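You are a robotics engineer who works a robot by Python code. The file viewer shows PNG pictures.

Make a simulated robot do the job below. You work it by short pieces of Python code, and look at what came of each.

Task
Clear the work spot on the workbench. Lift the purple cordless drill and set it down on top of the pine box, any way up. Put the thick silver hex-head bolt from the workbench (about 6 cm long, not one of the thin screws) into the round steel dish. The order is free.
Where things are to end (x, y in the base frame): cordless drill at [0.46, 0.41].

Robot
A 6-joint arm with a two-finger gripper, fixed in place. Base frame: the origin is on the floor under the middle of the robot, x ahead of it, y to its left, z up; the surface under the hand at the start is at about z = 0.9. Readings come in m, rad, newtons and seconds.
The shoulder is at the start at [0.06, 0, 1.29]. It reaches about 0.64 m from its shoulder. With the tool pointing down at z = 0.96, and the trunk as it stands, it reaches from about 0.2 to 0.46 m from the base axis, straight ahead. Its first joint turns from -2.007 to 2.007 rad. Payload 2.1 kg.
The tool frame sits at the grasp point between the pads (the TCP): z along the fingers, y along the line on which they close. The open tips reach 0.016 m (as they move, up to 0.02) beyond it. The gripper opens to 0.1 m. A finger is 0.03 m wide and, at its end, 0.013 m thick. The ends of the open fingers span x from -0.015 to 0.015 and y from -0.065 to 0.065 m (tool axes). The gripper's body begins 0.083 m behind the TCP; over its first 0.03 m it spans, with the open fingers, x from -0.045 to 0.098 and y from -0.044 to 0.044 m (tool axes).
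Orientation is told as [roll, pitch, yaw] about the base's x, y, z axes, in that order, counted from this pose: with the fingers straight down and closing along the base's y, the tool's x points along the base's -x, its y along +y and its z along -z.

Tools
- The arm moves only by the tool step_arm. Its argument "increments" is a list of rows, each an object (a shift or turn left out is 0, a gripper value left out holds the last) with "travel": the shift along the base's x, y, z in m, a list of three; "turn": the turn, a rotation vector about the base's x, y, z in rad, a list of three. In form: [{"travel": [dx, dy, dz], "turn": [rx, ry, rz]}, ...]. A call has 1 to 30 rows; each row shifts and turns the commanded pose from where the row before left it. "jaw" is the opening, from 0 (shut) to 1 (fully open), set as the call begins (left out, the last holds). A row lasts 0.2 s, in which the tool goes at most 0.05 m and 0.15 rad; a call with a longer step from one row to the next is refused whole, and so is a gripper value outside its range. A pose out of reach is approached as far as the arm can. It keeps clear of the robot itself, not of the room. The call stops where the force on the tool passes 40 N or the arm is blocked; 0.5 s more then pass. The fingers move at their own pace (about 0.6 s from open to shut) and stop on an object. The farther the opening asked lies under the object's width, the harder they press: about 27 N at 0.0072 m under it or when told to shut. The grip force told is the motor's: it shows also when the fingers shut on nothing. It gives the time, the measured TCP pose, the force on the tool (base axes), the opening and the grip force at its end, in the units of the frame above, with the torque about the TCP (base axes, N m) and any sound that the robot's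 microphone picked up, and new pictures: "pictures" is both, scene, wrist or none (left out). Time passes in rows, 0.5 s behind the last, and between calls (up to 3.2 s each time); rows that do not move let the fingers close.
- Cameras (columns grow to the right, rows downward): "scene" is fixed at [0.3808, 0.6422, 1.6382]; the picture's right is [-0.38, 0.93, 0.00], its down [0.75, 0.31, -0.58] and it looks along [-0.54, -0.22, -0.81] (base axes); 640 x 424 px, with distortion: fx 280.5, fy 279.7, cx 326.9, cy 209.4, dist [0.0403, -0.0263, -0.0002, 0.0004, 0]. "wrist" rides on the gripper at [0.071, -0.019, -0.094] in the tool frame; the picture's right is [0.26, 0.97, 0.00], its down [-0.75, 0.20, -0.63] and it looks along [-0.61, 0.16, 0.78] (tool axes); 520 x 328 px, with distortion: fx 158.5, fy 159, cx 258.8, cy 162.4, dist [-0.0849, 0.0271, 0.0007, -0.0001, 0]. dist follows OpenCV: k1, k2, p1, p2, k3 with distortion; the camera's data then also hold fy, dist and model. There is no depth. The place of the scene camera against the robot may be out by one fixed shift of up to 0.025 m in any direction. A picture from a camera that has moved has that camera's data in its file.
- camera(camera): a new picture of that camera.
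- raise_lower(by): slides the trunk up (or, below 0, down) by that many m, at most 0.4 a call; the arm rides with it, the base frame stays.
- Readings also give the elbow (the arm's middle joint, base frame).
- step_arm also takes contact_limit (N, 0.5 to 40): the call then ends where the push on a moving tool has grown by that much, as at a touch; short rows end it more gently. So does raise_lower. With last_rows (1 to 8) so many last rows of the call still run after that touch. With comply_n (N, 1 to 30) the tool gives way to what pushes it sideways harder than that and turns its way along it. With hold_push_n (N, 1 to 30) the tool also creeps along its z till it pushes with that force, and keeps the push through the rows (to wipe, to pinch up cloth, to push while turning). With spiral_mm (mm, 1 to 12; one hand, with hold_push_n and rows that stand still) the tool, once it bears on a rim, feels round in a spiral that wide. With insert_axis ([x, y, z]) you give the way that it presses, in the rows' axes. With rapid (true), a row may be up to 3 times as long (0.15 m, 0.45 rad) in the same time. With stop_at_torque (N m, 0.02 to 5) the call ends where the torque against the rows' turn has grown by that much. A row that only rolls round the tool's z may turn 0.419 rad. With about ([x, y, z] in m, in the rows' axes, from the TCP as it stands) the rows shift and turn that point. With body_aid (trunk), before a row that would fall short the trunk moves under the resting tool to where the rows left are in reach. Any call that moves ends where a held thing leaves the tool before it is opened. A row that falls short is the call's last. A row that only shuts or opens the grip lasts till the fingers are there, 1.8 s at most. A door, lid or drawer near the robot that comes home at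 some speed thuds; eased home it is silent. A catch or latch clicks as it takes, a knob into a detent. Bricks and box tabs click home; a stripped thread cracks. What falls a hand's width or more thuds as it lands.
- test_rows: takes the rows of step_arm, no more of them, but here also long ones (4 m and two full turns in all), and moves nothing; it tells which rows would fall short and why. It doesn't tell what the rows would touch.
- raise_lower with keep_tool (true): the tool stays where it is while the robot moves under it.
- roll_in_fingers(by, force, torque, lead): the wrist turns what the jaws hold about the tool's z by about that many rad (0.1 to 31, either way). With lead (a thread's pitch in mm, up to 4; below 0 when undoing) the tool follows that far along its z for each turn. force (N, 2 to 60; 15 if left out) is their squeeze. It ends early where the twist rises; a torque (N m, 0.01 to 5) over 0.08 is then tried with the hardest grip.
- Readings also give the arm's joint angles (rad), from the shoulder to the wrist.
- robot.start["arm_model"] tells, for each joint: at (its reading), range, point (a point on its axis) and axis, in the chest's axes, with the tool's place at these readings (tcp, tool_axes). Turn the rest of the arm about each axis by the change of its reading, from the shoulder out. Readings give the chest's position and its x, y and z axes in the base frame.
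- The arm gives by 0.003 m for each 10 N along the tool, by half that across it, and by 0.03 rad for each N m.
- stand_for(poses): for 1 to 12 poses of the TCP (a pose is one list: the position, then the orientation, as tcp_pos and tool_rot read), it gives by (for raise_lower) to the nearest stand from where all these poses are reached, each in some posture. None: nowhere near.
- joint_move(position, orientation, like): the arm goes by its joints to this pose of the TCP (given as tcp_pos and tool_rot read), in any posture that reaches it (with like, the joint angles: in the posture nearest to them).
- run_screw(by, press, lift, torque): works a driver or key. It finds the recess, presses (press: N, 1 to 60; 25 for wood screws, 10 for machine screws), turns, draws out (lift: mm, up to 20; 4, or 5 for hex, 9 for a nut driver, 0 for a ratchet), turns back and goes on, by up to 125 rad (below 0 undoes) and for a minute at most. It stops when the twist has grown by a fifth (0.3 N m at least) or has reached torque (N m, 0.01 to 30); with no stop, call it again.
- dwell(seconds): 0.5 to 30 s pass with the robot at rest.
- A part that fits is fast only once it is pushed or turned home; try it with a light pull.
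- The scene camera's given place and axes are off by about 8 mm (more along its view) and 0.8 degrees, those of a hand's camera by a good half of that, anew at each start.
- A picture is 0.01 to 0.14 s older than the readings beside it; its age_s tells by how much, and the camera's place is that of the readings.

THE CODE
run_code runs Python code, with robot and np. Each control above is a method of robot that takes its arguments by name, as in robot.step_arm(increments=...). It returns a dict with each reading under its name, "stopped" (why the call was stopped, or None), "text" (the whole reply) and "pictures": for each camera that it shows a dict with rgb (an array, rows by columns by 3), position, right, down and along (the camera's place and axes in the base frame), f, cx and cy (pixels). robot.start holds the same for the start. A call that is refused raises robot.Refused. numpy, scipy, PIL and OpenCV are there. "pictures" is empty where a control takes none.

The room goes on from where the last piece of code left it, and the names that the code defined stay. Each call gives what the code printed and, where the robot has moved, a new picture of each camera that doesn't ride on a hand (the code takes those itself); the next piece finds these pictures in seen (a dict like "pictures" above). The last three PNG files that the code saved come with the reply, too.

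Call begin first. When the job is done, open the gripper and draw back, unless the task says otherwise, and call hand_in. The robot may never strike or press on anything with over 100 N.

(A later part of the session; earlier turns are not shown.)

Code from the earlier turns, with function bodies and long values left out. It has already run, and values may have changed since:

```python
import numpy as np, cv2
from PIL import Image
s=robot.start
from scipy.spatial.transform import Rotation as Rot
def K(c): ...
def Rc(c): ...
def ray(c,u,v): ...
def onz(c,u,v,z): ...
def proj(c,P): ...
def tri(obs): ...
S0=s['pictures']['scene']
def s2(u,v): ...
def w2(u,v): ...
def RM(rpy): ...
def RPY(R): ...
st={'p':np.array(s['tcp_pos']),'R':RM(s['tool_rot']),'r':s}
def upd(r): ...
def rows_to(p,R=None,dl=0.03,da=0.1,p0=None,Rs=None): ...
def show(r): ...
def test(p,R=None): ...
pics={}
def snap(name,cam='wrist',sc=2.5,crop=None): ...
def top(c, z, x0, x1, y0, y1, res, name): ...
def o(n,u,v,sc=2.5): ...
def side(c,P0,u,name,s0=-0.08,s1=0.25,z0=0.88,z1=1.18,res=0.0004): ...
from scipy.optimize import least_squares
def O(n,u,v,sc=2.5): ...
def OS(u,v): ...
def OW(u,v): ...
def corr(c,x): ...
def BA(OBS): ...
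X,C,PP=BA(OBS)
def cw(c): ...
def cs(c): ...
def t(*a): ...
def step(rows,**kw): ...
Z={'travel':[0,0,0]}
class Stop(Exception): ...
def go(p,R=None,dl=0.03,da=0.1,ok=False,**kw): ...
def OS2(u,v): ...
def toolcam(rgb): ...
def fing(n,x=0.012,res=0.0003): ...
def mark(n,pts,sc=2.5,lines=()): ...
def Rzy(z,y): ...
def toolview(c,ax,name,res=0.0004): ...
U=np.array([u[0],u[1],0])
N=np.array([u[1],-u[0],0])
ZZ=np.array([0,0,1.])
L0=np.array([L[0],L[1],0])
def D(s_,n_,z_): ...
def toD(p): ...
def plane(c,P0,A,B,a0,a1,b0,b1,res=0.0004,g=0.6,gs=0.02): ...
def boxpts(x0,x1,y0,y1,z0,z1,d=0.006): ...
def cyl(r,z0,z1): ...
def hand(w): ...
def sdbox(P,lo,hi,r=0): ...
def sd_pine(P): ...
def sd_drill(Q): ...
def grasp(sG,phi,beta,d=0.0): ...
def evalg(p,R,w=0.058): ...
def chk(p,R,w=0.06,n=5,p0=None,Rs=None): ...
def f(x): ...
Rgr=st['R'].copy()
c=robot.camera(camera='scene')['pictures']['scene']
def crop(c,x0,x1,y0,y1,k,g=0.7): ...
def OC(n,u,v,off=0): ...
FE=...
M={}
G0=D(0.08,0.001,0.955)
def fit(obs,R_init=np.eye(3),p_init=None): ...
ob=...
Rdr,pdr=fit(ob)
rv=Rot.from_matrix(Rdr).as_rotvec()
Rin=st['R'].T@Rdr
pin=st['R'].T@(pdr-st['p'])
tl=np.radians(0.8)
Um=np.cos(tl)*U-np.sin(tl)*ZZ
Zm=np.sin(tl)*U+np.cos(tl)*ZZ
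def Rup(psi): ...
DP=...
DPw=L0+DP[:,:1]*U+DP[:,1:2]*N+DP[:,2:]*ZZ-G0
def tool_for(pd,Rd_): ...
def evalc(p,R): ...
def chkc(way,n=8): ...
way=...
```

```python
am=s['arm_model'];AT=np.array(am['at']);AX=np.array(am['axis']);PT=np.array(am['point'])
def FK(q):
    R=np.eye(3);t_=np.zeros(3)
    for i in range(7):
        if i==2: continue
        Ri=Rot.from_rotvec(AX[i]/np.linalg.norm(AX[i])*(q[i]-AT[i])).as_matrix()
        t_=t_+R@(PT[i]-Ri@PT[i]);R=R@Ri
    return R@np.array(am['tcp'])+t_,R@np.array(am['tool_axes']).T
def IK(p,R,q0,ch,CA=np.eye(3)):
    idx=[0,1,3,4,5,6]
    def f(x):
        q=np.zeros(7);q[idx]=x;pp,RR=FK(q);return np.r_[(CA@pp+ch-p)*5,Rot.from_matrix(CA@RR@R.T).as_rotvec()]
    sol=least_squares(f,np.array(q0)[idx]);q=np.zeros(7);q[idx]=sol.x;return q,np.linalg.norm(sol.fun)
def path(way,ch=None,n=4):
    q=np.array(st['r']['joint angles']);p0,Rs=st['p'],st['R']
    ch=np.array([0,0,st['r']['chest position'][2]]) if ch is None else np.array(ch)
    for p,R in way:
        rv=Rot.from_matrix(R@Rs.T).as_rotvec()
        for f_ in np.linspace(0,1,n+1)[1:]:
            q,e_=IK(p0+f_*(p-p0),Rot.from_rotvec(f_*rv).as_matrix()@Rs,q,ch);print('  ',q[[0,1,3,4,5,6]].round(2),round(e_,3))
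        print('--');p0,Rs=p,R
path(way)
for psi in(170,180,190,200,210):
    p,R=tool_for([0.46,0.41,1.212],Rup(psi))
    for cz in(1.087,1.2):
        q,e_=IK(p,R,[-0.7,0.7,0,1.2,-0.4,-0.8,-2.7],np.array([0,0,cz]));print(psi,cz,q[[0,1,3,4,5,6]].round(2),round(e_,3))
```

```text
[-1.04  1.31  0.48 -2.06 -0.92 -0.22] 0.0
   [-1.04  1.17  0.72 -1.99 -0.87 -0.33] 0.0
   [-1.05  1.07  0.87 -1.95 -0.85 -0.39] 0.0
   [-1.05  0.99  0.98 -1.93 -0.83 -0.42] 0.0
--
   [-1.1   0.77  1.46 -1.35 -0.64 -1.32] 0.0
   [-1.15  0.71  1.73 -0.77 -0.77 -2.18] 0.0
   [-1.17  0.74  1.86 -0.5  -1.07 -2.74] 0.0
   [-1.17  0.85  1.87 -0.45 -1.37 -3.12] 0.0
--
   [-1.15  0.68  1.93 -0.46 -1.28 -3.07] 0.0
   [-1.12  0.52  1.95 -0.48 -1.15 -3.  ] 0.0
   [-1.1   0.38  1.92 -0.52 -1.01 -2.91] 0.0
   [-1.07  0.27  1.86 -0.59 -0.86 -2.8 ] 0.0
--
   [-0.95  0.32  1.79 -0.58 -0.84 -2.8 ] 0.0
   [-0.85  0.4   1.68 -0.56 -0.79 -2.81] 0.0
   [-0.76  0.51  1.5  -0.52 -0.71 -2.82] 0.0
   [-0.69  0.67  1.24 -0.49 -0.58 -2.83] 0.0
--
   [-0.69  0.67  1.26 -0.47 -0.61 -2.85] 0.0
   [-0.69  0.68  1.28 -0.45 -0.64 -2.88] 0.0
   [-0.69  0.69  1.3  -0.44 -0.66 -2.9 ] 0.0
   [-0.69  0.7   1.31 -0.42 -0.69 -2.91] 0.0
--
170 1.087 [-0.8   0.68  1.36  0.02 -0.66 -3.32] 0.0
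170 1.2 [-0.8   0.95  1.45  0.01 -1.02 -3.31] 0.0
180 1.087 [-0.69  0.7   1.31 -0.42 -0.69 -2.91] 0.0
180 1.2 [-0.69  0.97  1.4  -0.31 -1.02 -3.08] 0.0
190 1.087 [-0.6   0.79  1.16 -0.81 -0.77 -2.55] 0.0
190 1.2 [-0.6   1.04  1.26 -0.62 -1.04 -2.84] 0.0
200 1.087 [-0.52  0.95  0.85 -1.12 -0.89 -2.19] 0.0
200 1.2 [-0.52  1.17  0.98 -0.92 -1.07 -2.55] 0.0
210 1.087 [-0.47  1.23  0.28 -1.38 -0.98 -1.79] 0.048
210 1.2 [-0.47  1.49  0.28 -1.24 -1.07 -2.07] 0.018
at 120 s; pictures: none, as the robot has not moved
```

```python
way=[(st['p']+np.array([-0.025,-0.02,0.045]),st['R']),tool_for([0.155,0.515,1.08],Rup(234)),tool_for([0.2,0.5,1.245],Rup(224)),tool_for([0.475,0.415,1.24],Rup(188)),tool_for([0.475,0.415,1.212],Rup(188))]
chkc(way);path(way,n=3)
```

```text
[0.18  0.524 1.021] [-0.34  0.79 -0.5 ] {'r': 427, 'hz': 37, 'dz': 16, 'hpine': 20, 'dpine': 125, 'apine': 25, 'darm': 106}
[0.158 0.513 1.084] [-0.32  0.93  0.19] {'r': 385, 'hz': 84, 'dz': 22, 'hpine': 69, 'dpine': 138, 'apine': 76, 'darm': 107}
[0.203 0.497 1.249] [-0.15  0.97  0.19] {'r': 355, 'hz': 116, 'dz': 80, 'hpine': 76, 'dpine': 116, 'apine': 102, 'darm': 111}
[0.476 0.411 1.244] [0.45 0.88 0.19] {'r': 402, 'hz': 256, 'dz': 219, 'hpine': 84, 'dpine': 28, 'apine': 119, 'darm': 111}
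[0.476 0.411 1.216] [0.45 0.88 0.19] {'r': 401, 'hz': 228, 'dz': 191, 'hpine': 57, 'dpine': 0, 'apine': 101, 'darm': 111}
every row is in reach
   [-1.04  1.28  0.54 -2.05 -0.9  -0.24] 0.0
   [-1.05  1.13  0.77 -1.99 -0.86 -0.33] 0.0
   [-1.06  1.02  0.92 -1.96 -0.84 -0.38] 0.0
--
   [-1.09  0.84  1.4  -1.27 -0.74 -1.51] 0.0
   [-1.09  0.87  1.55 -0.9  -1.01 -2.31] 0.0
   [-1.07  1.    1.45 -0.86 -1.29 -2.79] 0.0
--
   [-1.05  0.81  1.52 -0.85 -1.19 -2.71] 0.0
   [-1.03  0.65  1.52 -0.88 -1.07 -2.6 ] 0.0
   [-1.01  0.54  1.44 -0.95 -0.92 -2.44] 0.0
--
   [-0.85  0.55  1.42 -0.91 -0.88 -2.47] 0.0
   [-0.71  0.64  1.27 -0.89 -0.79 -2.46] 0.0
   [-0.6   0.84  0.93 -0.93 -0.62 -2.37] 0.0
--
   [-0.6   0.84  0.96 -0.89 -0.65 -2.43] 0.0
   [-0.6   0.85  1.   -0.85 -0.67 -2.47] 0.0
   [-0.6   0.86  1.03 -0.81 -0.7  -2.52] 0.0
--
at 120 s; pictures: scene
```

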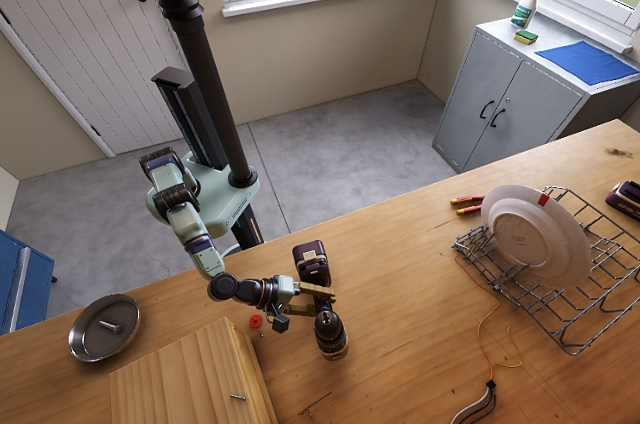

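```python
def part(p,R,f):
    rv=Rot.from_matrix(R@st['R'].T).as_rotvec();return st['p']+f*(p-st['p']),Rot.from_rotvec(f*rv).as_matrix()@st['R']
go(*way[0],dl=0.004)
print(st['r']['chest axes'])
go(*part(*way[1],0.5),dl=0.004,da=0.03)
r=robot.dwell(seconds=1.5);upd(r);show(r);print(r['chest axes'])
c=snap('e1');C['e1']=cw(c)
```

```text
{'stopped': None, 'tcp_pos': [0.1794, 0.5217, 1.0196], 'tool_rot': [-1.019, 0.291, -2.565], 'wrist_force': [0.1, -0.6, -18.5], 'torque': [0.04, -0.13, 0.0], 'width': 0.042, 'grip_force': 25.7, 'joint angles': [-1.033, 0.84, 0.0, 1.234, -1.81, -0.81, -0.588], 'elbow': [0.1535, 0.1578, 1.2049], 'chest position': [0.0009, 0.0241, 1.0858]}
  > joints allow a turn about the tool's z of: [3.491, -2.443]
  > trunk travel left (down, up): [-0.719, 0.271]
[[1.0, 0.0, -0.0011], [0.0, 0.9997, -0.0234], [0.0011, 0.0234, 0.9997]]
{'stopped': None, 'tcp_pos': [0.1677, 0.5137, 1.0537], 'tool_rot': [-1.235, 1.042, -2.616], 'wrist_force': [0.6, -0.2, -18.8], 'torque': [0.31, -0.3, 0.06], 'width': 0.0408, 'grip_force': 22.9, 'joint angles': [-1.065, 0.728, 0.0, 1.707, -0.963, -0.942, -2.075], 'elbow': [0.1425, 0.1478, 1.2265], 'chest position': [0.0012, 0.02, 1.0865]}
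  > joints allow a turn about the tool's z of: [4.887, -0.873]
  > trunk travel left (down, up): [-0.719, 0.271]
{'stopped': None, 'tcp_pos': [0.1668, 0.5148, 1.0523], 'tool_rot': [-1.232, 1.045, -2.615], 'wrist_force': [0.7, 0.2, -17.7], 'torque': [0.31, -0.3, 0.0], 'width': 0.0408, 'grip_force': 22.4, 'joint angles': [-1.066, 0.731, 0.0, 1.698, -0.967, -0.937, -2.07], 'elbow': [0.138, 0.1469, 1.228], 'chest position': [0.002, 0.0201, 1.0858]}
  > mean force: [0.03, 0.0, -18.46]
  > trunk travel left (down, up): [-0.719, 0.271]
[[1.0, 0.0, -0.001], [0.0, 0.9998, -0.0188], [0.001, 0.0188, 0.9998]]
at 131 s; pictures: scene, e1.png
```

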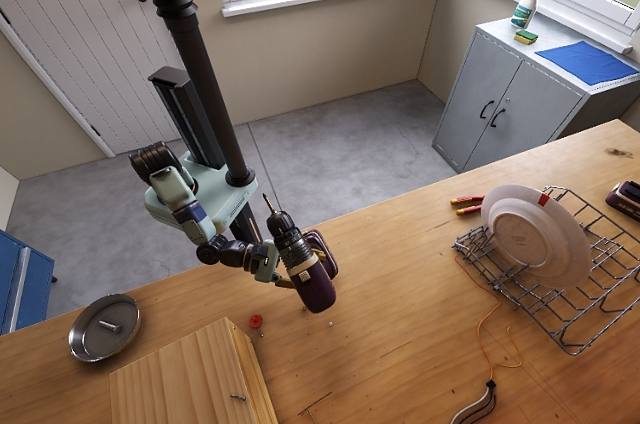

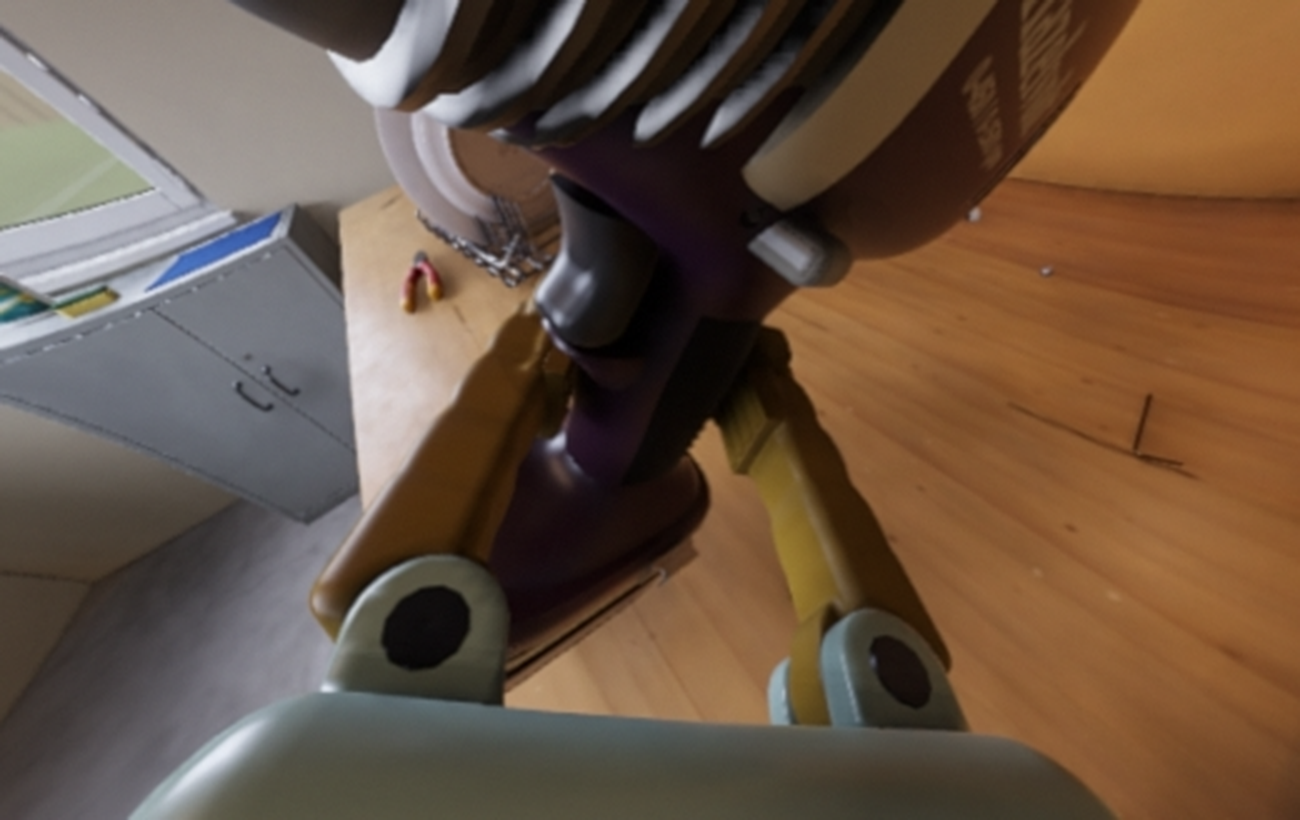

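```python
c=robot.camera(camera='scene')['pictures']['scene'];pics['S4']=c;C['S4']=cs(c)
Image.fromarray(crop(c,200,360,180,330,7)).save('g.png')
ob=[('band',O('e1',783,211)),('rub1',O('e1',704,319)),('rub2',O('e1',622,483)),('trig',O('e1',552,174)),('bit',('S4',264,194))]
R2,p2_=fit(ob,st['R']@Rin,st['p']+st['R']@pin)
Rin2=st['R'].T@R2;pin2=st['R'].T@(p2_-st['p']);print(pin2,np.degrees(Rot.from_matrix(Rin2@Rin.T).as_rotvec()))
print('up',R2@Um,'front',R2@Zm,'N',R2@N)
```

```text
res [1.4 2.9 1.6 0.8 1.5]
[-0.00361551 -0.00085965 -0.00114853] [ 2.29237565 15.5585146   0.51215721]
up [0.58444711 0.1979775  0.78690945] front [-0.49087653 -0.68593479  0.53715333] N [ 0.64611284 -0.70021309 -0.3037101 ]
at 131 s; pictures: g.png
```

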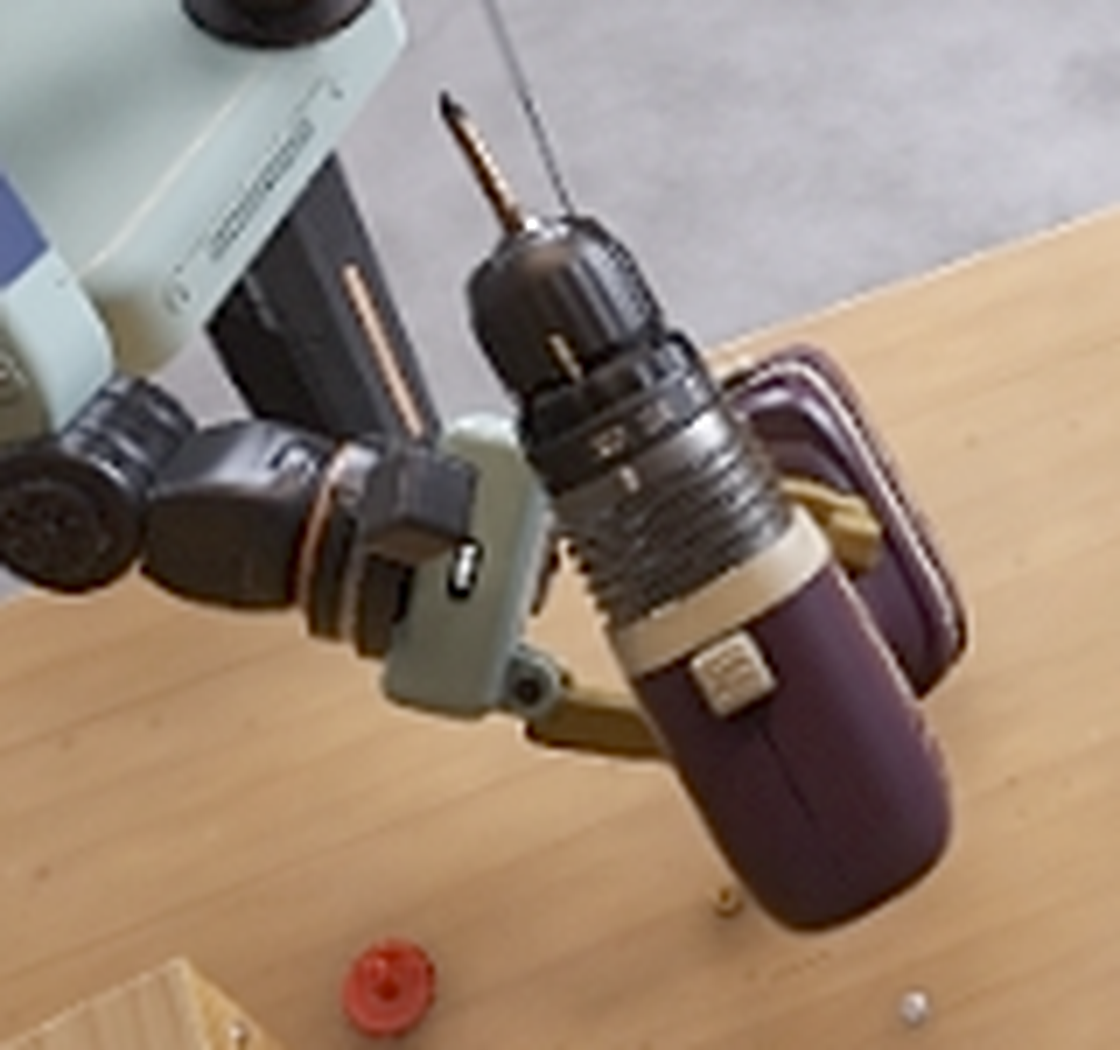

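```python
meas=[(np.array([0.045,-0.115,0.02]),18.68,RM([-1.021,0.293,-2.558]),Rin,pin),(np.array([0.31,-0.30,0.03]),18.5,st['R'],Rin2,pin2)]
A=[];b=[]
for tq,Wt,Rt_,Ri,pi_ in meas:
    Rw=Rt_@Ri;off=Rt_@pi_
    A+=[Rw[0],Rw[1]];b+=[tq[1]/Wt-off[0],-tq[0]/Wt-off[1]]
    print('torque in tool',(Rt_.T@tq).round(3),'force in tool',(Rt_.T@[0,0,-Wt]).round(1))
cm,*_=np.linalg.lstsq(np.array(A),np.array(b),rcond=None);print('com',toD(G0+cm),np.array(A)@cm-b)
ct=Rin2@cm+pin2;print('com in tool',ct)
def tqs(Rdr_): 
    Rt_=Rdr_@Rin2.T;F=Rt_.T@[0,0,-18.6];return np.cross(ct,F).round(3),F.round(1),Rt_[:,2].round(2)
for back in(0,15,30,45,60,90):
    for roll in(-15,0,15):
        Rd_=Rot.from_rotvec(np.radians(roll)*np.array([1,0,0.])).as_matrix()@Rot.from_rotvec(np.radians(back)*np.array([0,1,0.])).as_matrix()@Rup(180)
        print(back,roll,*tqs(Rd_))
```

```text
torque in tool [-0.019  0.04  -0.117] force in tool [-5.4 15.2  9.3]
torque in tool [ 0.085  0.219 -0.363] force in tool [-16.    8.8   3.1]
com [7.83550344e-02 2.17540129e-04 9.77998483e-01] [-0.0013171   0.00083216  0.001225   -0.00096262]
com in tool [-0.00362077 -0.0192748  -0.01504567]
0 -15 [-0.185  0.273 -0.305] [-16.9  -5.9   5. ] [ 0.64  0.72 -0.27]
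0 0 [-0.071  0.28  -0.342] [-18.3  -3.    1.4] [ 0.64  0.77 -0.07]
0 15 [ 0.047  0.269 -0.356] [-18.4   0.1  -2.4] [0.64 0.76 0.13]
15 -15 [-0.186  0.28  -0.313] [-16.7  -2.2   7.9] [ 0.6   0.68 -0.43]
15 0 [-0.073  0.288 -0.351] [-18.1   0.8   4.4] [ 0.6   0.77 -0.24]
15 15 [ 0.046  0.276 -0.365] [-18.2   3.8   0.5] [ 0.6   0.8  -0.03]
30 -15 [-0.183  0.268 -0.299] [-15.3   1.4  10.6] [ 0.52  0.64 -0.57]
30 0 [-0.069  0.275 -0.336] [-16.6   4.5   7.1] [ 0.52  0.77 -0.38]
30 15 [ 0.05   0.264 -0.35 ] [-16.8   7.4   3.2] [ 0.52  0.84 -0.17]
45 -15 [-0.174  0.238 -0.262] [-12.7   4.7  12.7] [ 0.4   0.61 -0.68]
45 0 [-0.06   0.244 -0.298] [-14.    8.    9.3] [ 0.4   0.77 -0.5 ]
45 15 [ 0.058  0.234 -0.314] [-14.3  10.7   5.3] [ 0.4   0.87 -0.29]
60 -15 [-0.162  0.192 -0.206] [-9.3  7.5 14.3] [ 0.26  0.59 -0.77]
60 0 [-0.048  0.196 -0.24 ] [-10.4  10.8  10.9] [ 0.26  0.77 -0.59]
60 15 [ 0.07   0.188 -0.257] [-10.8  13.5   6.9] [ 0.26  0.89 -0.37]
90 -15 [-0.13   0.065 -0.051] [-0.6 10.8 15.1] [-0.07  0.58 -0.81]
90 0 [-0.014  0.065 -0.08 ] [-1.5 14.3 11.9] [-0.07  0.77 -0.64]
90 15 [ 0.103  0.061 -0.103] [-2.2 16.8  7.8] [-0.07  0.91 -0.42]
at 131 s; pictures: none, as the robot has not moved
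```

```python
Rin,pin=Rin2,pin2
def Dloc(s_,n_,z_): return D(s_,n_,z_)-G0
for psi in(222,228,234):
  for g in([0.115,0.495],[0.12,0.52]):
    p,R=tool_for([g[0],g[1],1.02],Rup(psi))
    for cz in(1.0,1.087):
        q,e_=IK(p,R,[-1.1,0.9,0,1.6,-0.6,-1.2,-2.7],np.array([0,0,cz]));print(psi,g,cz,q[[0,1,3,4,5,6]].round(2),round(e_,3))
print('regrasp')
def regr(pd,Rd_,phi,beta,sG=0.08):
    p,R=grasp(sG,np.radians(phi),np.radians(beta),0.0);return np.array(pd)+Rd_@(p-G0),Rd_@R
for psi in(222,228,234):
  for phi in(80,90):
    p,R=regr([0.115,0.495,1.02],Rup(psi),phi,-8)
    q,e_=IK(p,R,[-1.1,0.9,0,1.6,-0.6,-1.2,-2.7],np.array([0,0,1.05]));F,B=hand(0.06);A=np.vstack([F,B])@R.T+p
    print(psi,phi,q[[0,1,3,4,5,6]].round(2),round(e_,3),'pine',sd_pine(A).min().round(3),'z',A[:,2].min().round(3))
print('final')
for psi in(145,155,165,175):
    p,R=regr([0.478,0.405,1.211],Rup(psi),88,-8)
    for cz in(1.087,1.2):
        q,e_=IK(p,R,[-0.7,0.7,0,1.2,-0.9,-0.8,-2.4],np.array([0,0,cz]));print(psi,cz,q[[0,1,3,4,5,6]].round(2),round(e_,3))
```

```text
222 [0.115, 0.495] 1.0 [-1.34  0.51  1.94 -0.36 -0.84 -3.08] 0.0
222 [0.115, 0.495] 1.087 [-1.34  0.82  1.93 -0.3  -1.12 -3.19] 0.0
222 [0.12, 0.52] 1.0 [-1.35  0.6   1.77 -0.39 -0.76 -3.04] 0.0
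222 [0.12, 0.52] 1.087 [-1.35  0.88  1.76 -0.31 -1.02 -3.16] 0.0
228 [0.115, 0.495] 1.0 [-1.27  0.54  1.89 -0.6  -0.87 -2.92] 0.0
228 [0.115, 0.495] 1.087 [-1.27  0.84  1.88 -0.5  -1.12 -3.11] 0.0
228 [0.12, 0.52] 1.0 [-1.28  0.63  1.71 -0.63 -0.8  -2.87] 0.0
228 [0.12, 0.52] 1.087 [-1.28  0.9   1.71 -0.52 -1.02 -3.05] 0.0
234 [0.115, 0.495] 1.0 [-1.2   0.58  1.81 -0.81 -0.91 -2.78] 0.0
234 [0.115, 0.495] 1.087 [-1.2   0.87  1.8  -0.69 -1.12 -3.01] 0.0
234 [0.12, 0.52] 1.0 [-1.22  0.67  1.63 -0.85 -0.85 -2.71] 0.0
234 [0.12, 0.52] 1.087 [-1.22  0.94  1.62 -0.72 -1.03 -2.93] 0.0
regrasp
222 80 [-1.08  0.88  1.5  -1.24 -1.13 -2.61] 0.0 pine 0.099 z 0.982
222 90 [-1.04  1.01  1.18 -1.49 -1.22 -2.36] 0.0 pine 0.064 z 0.984
228 80 [-1.05  0.96  1.32 -1.38 -1.19 -2.48] 0.0 pine 0.078 z 0.982
228 90 [-1.02  1.14  0.89 -1.6  -1.32 -2.21] 0.0 pine 0.043 z 0.984
234 80 [-1.03  1.07  1.09 -1.5  -1.28 -2.34] 0.0 pine 0.057 z 0.982
234 90 [-1.01  1.43  0.28 -1.69 -1.45 -1.89] 0.01 pine 0.019 z 0.984
final
145 1.087 [-0.7   0.7   1.   -1.61 -0.2  -1.74] 0.0
145 1.2 [-0.7   0.83  1.31 -0.44 -0.48 -2.96] 0.0
155 1.087 [-0.6   0.79  0.82 -1.77 -0.48 -1.6 ] 0.0
155 1.2 [-0.6   0.9   1.19 -0.95 -0.59 -2.53] 0.0
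165 1.087 [-0.52  1.07  0.28 -1.98 -0.79 -1.32] 0.018
165 1.2 [-0.52  1.03  0.92 -1.34 -0.74 -2.18] 0.0
175 1.087 [-0.48  1.1   0.28 -1.84 -0.92 -1.45] 0.114
175 1.2 [-0.46  1.34  0.28 -1.69 -0.94 -1.74] 0.025
at 131 s; pictures: none, as the robot has not moved
```

```python
r=robot.raise_lower(by=-0.08,keep_tool=True);upd(r);show(r)
BP=np.array([Dloc(s_,n_,z_) for s_ in(-0.04,) for n_ in(-0.032,0.034) for z_ in(0.906,1.026)])
def corners(p=None,R=None):
    p=st['p'] if p is None else p;R=st['R'] if R is None else R
    return BP@(R@Rin).T+p+R@pin
print(corners().round(3))
c=snap('e2');C['e2']=cw(c)
```

```text
{'stopped': None, 'tcp_pos': [0.1683, 0.5141, 1.0538], 'tool_rot': [-1.234, 1.044, -2.615], 'wrist_force': [0.3, -0.1, -18.2], 'torque': [0.34, -0.32, 0.03], 'width': 0.0404, 'grip_force': 21.5, 'joint angles': [-1.072, 0.546, 0.0, 1.576, -1.201, -0.787, -1.712], 'elbow': [0.129, 0.1217, 1.1732], 'chest position': [0.0012, 0.0138, 1.0028]}
  > trunk travel left (down, up): [-0.639, 0.351]
[[0.1   0.546 0.94 ]
 [0.04  0.463 1.003]
 [0.143 0.5   0.92 ]
 [0.083 0.417 0.983]]
at 133 s; pictures: scene, e2.png
```

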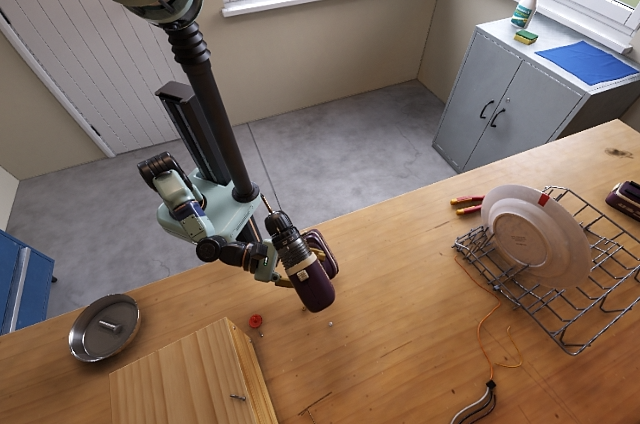

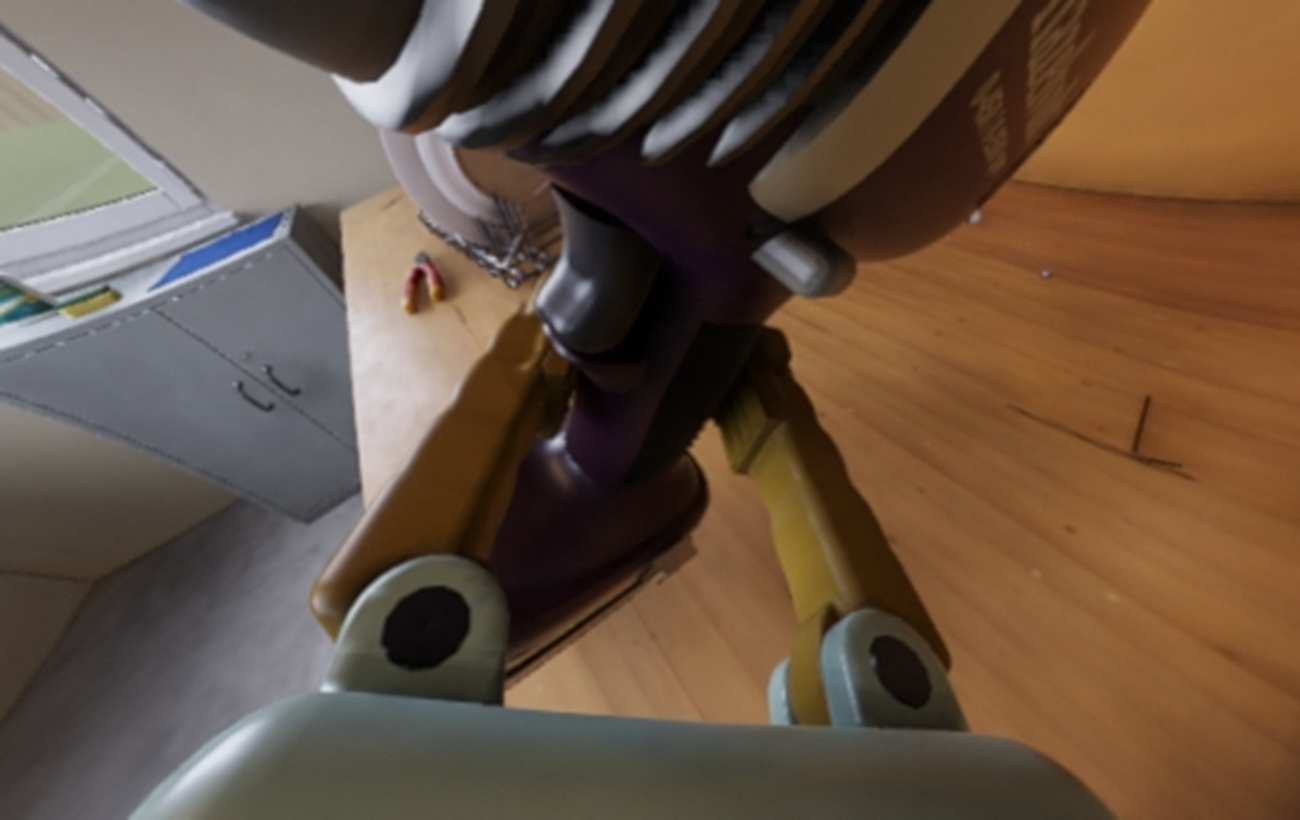

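```python
go(st['p']+[0.027,0.012,-0.008],st['R'],dl=0.007)
r=go(st['p']+[0,0,-0.022],st['R'],dl=0.002,contact_limit=5,ok=True)
print(corners().round(3))
r=step([Z]*4,jaw=0.0)
c=snap('e3');C['e3']=cw(c)
```

```text
{'stopped': None, 'tcp_pos': [0.1948, 0.5258, 1.0441], 'tool_rot': [-1.233, 1.042, -2.615], 'wrist_force': [0.4, -0.6, -18.4], 'torque': [0.33, -0.3, 0.02], 'width': 0.0404, 'grip_force': 21.7, 'joint angles': [-1.012, 0.648, 0.0, 1.435, -1.278, -0.824, -1.641], 'elbow': [0.1426, 0.1323, 1.1584], 'chest position': [0.0018, 0.0189, 1.0049]}
  > joints allow a turn about the tool's z of: [4.538, -1.396]
  > trunk travel left (down, up): [-0.639, 0.351]
{'stopped': "stopped in row 9: the force on the tool changed by as much as was asked; the commanded pose now lies on the row's line, as far along as the tool got", 'tcp_pos': [0.194, 0.5248, 1.0364], 'tool_rot': [-1.231, 1.04, -2.609], 'wrist_force': [0.1, 0.0, -18.8], 'torque': [0.36, -0.32, 0.02], 'width': 0.0403, 'grip_force': 26.4, 'joint angles': [-1.019, 0.695, 0.0, 1.403, -1.271, -0.822, -1.651], 'elbow': [0.1462, 0.1394, 1.1505], 'chest position': [0.0009, 0.0137, 1.0033]}
  > joints allow a turn about the tool's z of: [4.538, -1.396]
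  > trunk travel left (down, up): [-0.638, 0.352]
  > stopped in row 9: the force on the tool changed by as much as was asked; the commanded pose now lies on the row's line, as far along as the tool got
[[0.125 0.556 0.923]
 [0.066 0.473 0.987]
 [0.168 0.51  0.903]
 [0.109 0.427 0.967]]
{'stopped': None, 'tcp_pos': [0.1935, 0.5249, 1.0363], 'tool_rot': [-1.237, 1.04, -2.618], 'wrist_force': [0.1, -0.2, -18.1], 'torque': [0.35, -0.3, -0.01], 'width': 0.0403, 'grip_force': 25.5, 'joint angles': [-1.012, 0.665, 0.0, 1.456, -1.243, -0.838, -1.688], 'elbow': [0.1455, 0.1333, 1.1537], 'chest position': [0.0002, 0.0186, 1.0046]}
  > mean force: [-0.02, -0.4, -18.47]
  > joints allow a turn about the tool's z of: [4.538, -1.396]
  > trunk travel left (down, up): [-0.638, 0.352]
at 138 s; pictures: scene, e3.png
```

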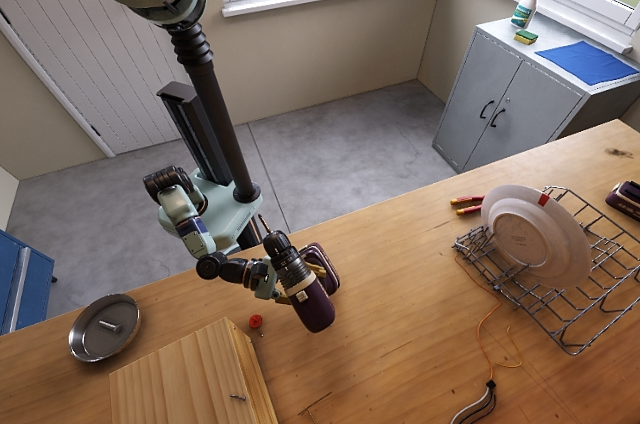

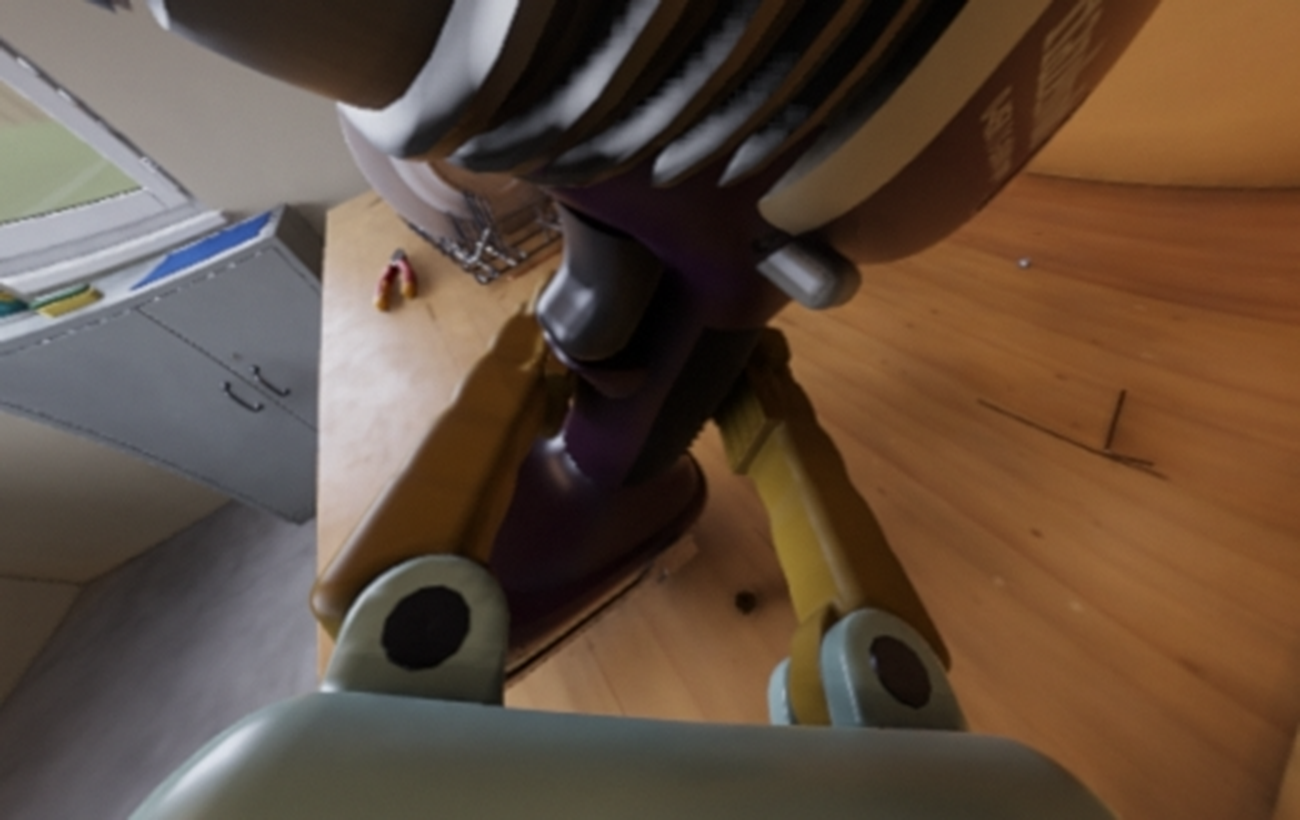

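```python
def scn(name):
    c=robot.camera(camera='scene')['pictures']['scene'];pics[name]=c;C[name]=cs(c);return c
c=scn('S5')
Image.fromarray(crop(c,200,360,200,350,7)).save('g.png')
def refit(ob):
    global Rin,pin
    R2,p2_=fit(ob,st['R']@Rin,st['p']+st['R']@pin)
    Rn=st['R'].T@R2;pn=st['R'].T@(p2_-st['p']);print('pin',pn.round(4),'change',np.degrees(Rot.from_matrix(Rn@Rin.T).as_rotvec()).round(1))
    print('up',(R2@Um).round(3),'front',(R2@Zm).round(3),'G',p2_.round(4));Rin,pin=Rn,pn
    print(corners().round(3))
refit([('band',O('e3',793,238)),('rub1',O('e3',707,328)),('rub2',O('e3',622,483)),('trig',O('e3',556,200)),('bit',('S5',259,215))])
```

```text
res [2.  1.6 2.8 1.6 1.8]
pin [-0.0067 -0.0004  0.001 ] change [ 3.4  1.3 -0.1]
up [0.593 0.187 0.783] front [-0.449 -0.73   0.515] G [0.19   0.5242 1.0306]
[[0.12  0.56  0.923]
 [0.065 0.473 0.983]
 [0.164 0.517 0.9  ]
 [0.109 0.429 0.96 ]]
at 138 s; pictures: g.png
```

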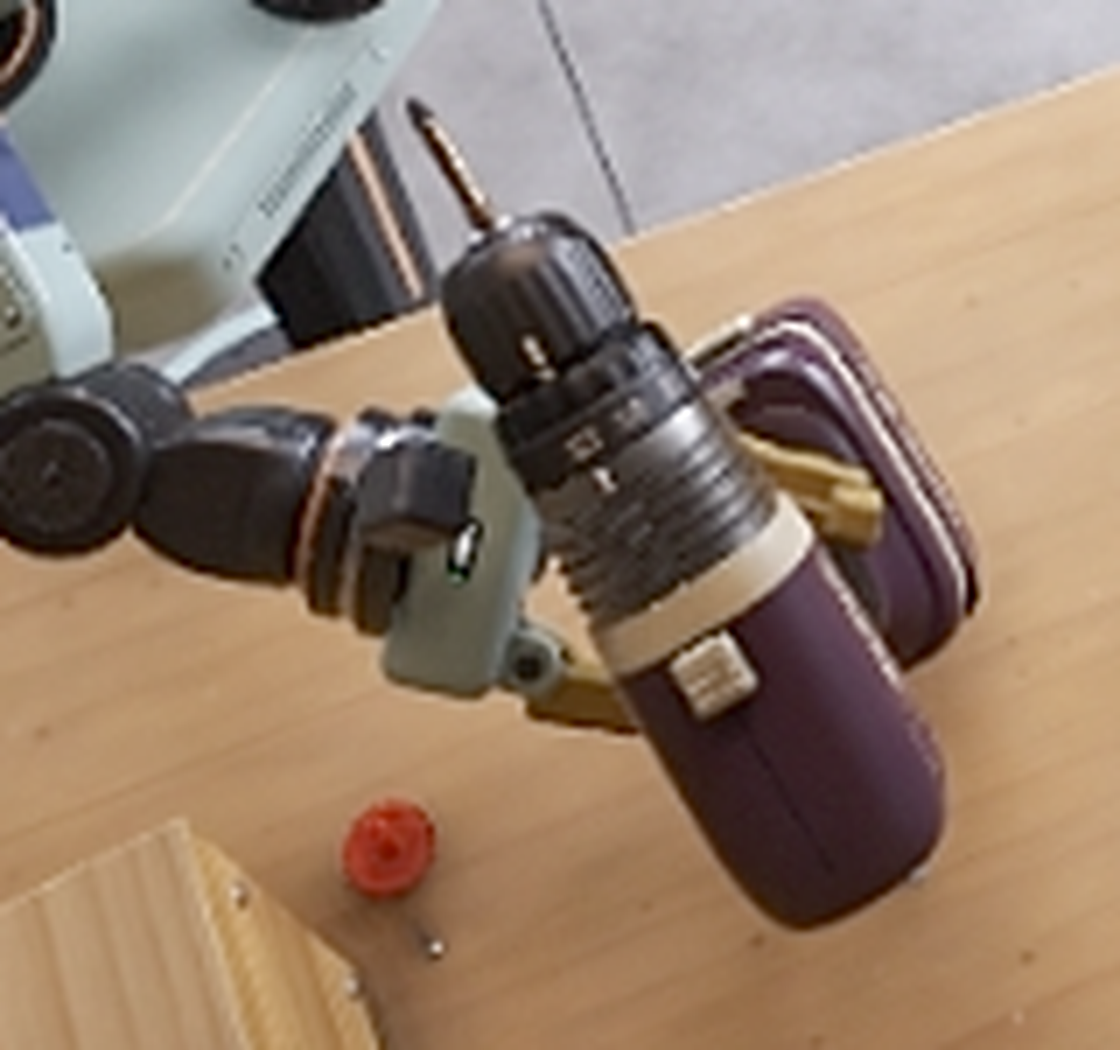

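```python
def roll_target(psi,f=1.0,dz=0.0):
    cr=corners()[2];Rn=Rup(psi)@Rin.T
    rv=Rot.from_matrix(Rn@st['R'].T).as_rotvec()*f;Q=Rot.from_rotvec(rv).as_matrix()
    return cr+Q@(st['p']-cr)+[0,0,dz],Q@st['R'],cr,rv
for psi in(232,236,240):
    p,R,cr,rv=roll_target(psi);print(psi,p.round(3));path([(p,R)],n=1)
def rollstep(psi,f,n,dz=0.0):
    p,R,cr,rv=roll_target(psi,f,dz)
    r=robot.step_arm(increments=[{'travel':[0,0,dz/n],'turn':(rv/n).tolist()}]*n+[Z]*3,about=(cr-st['p']).tolist());upd(r)
    print({k:r.get(k) for k in['stopped','tcp_pos','mean force','torque','width','grip_force','joint angles','chest position']},corners()[:,2].round(4))
    if r['stopped']: raise Stop(r['text'])
    return r
rollstep(236,0.25,8,-0.001)
rollstep(236,0.33,8,-0.0005)
c=snap('e4');C['e4']=cw(c)
```

```text
232 [0.106 0.497 1.026]
   [-1.3   0.53  1.89 -0.58 -0.85 -2.94] 0.0
--
236 [0.108 0.493 1.026]
   [-1.24  0.55  1.87 -0.73 -0.89 -2.85] 0.0
--
240 [0.11  0.489 1.026]
   [-1.19  0.57  1.83 -0.88 -0.94 -2.76] 0.0
--
{'stopped': None, 'tcp_pos': [0.1716, 0.5159, 1.0399], 'mean force': [0.74, 1.53, -13.07], 'torque': [0.49, -0.39, 0.0], 'width': 0.0403, 'grip_force': 26.3, 'joint angles': [-1.079, 0.642, 0.0, 1.529, -1.124, -0.806, -1.963], 'chest position': [0.0012, 0.0044, 1.0029]} [0.9182 0.963  0.8999 0.9447]
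{'stopped': None, 'tcp_pos': [0.1501, 0.5078, 1.0391], 'mean force': [0.38, 0.84, -2.31], 'torque': [0.57, -0.56, -0.03], 'width': 0.0403, 'grip_force': 25.8, 'joint angles': [-1.133, 0.593, 0.0, 1.641, -1.005, -0.803, -2.244], 'chest position': [0.001, 0.0007, 1.0032]} [0.9124 0.9423 0.9001 0.93  ]
at 143 s; pictures: scene, e4.png
```

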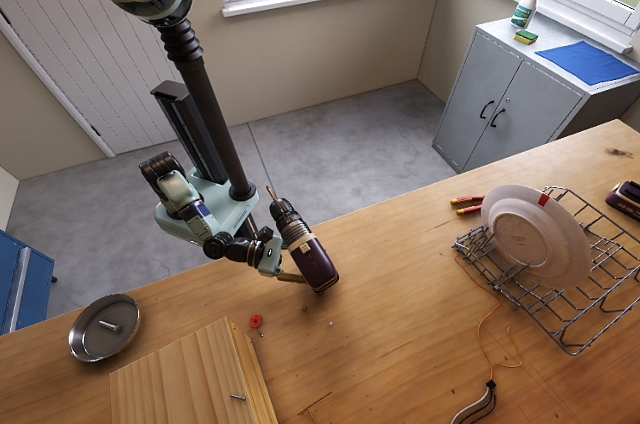

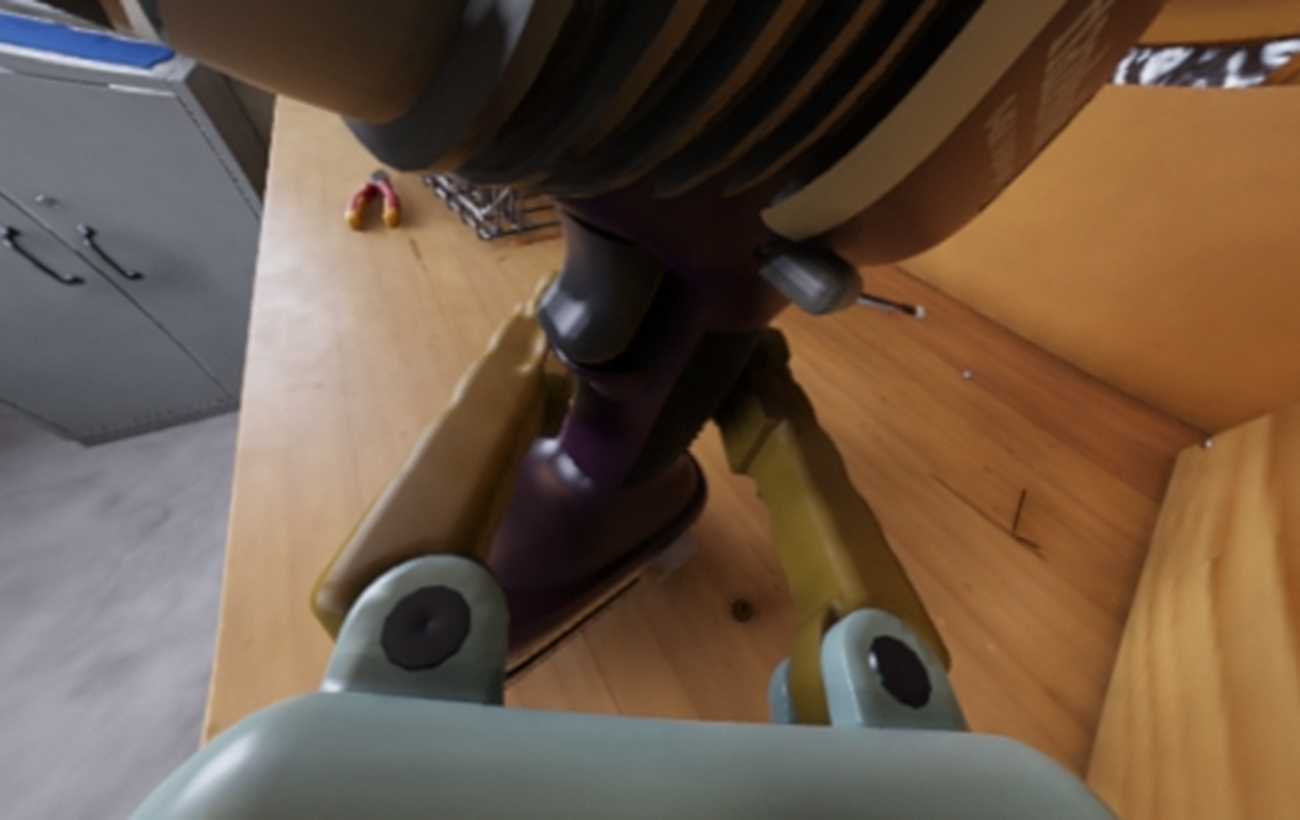

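```python
r=rollstep(236,0.45,8,0.002)
fz=r['mean force'][2]
r=rollstep(236,0.6,7,float(np.clip((fz+12)*0.00025,-0.001,0.003)))
c=snap('e5');C['e5']=cw(c)
c=scn('S6');Image.fromarray(crop(c,200,360,170,320,7)).save('g.png')
```

```text
{'stopped': None, 'tcp_pos': [0.1309, 0.5001, 1.0353], 'mean force': [-0.73, -0.64, -5.27], 'torque': [0.37, -0.66, -0.05], 'width': 0.0403, 'grip_force': 25.9, 'joint angles': [-1.18, 0.552, 0.0, 1.761, -0.878, -0.834, -2.522], 'chest position': [0.0008, 0.0005, 1.0032]} [0.9073 0.9228 0.9004 0.9159]
{'stopped': None, 'tcp_pos': [0.1189, 0.4958, 1.0318], 'mean force': [-0.78, -0.69, -9.61], 'torque': [0.4, -0.5, -0.01], 'width': 0.0403, 'grip_force': 25.3, 'joint angles': [-1.211, 0.529, 0.0, 1.829, -0.805, -0.853, -2.695], 'chest position': [0.0005, 0.0001, 1.0031]} [0.9041 0.9104 0.9013 0.9076]
at 147 s; pictures: scene, e5.png, g.png
```

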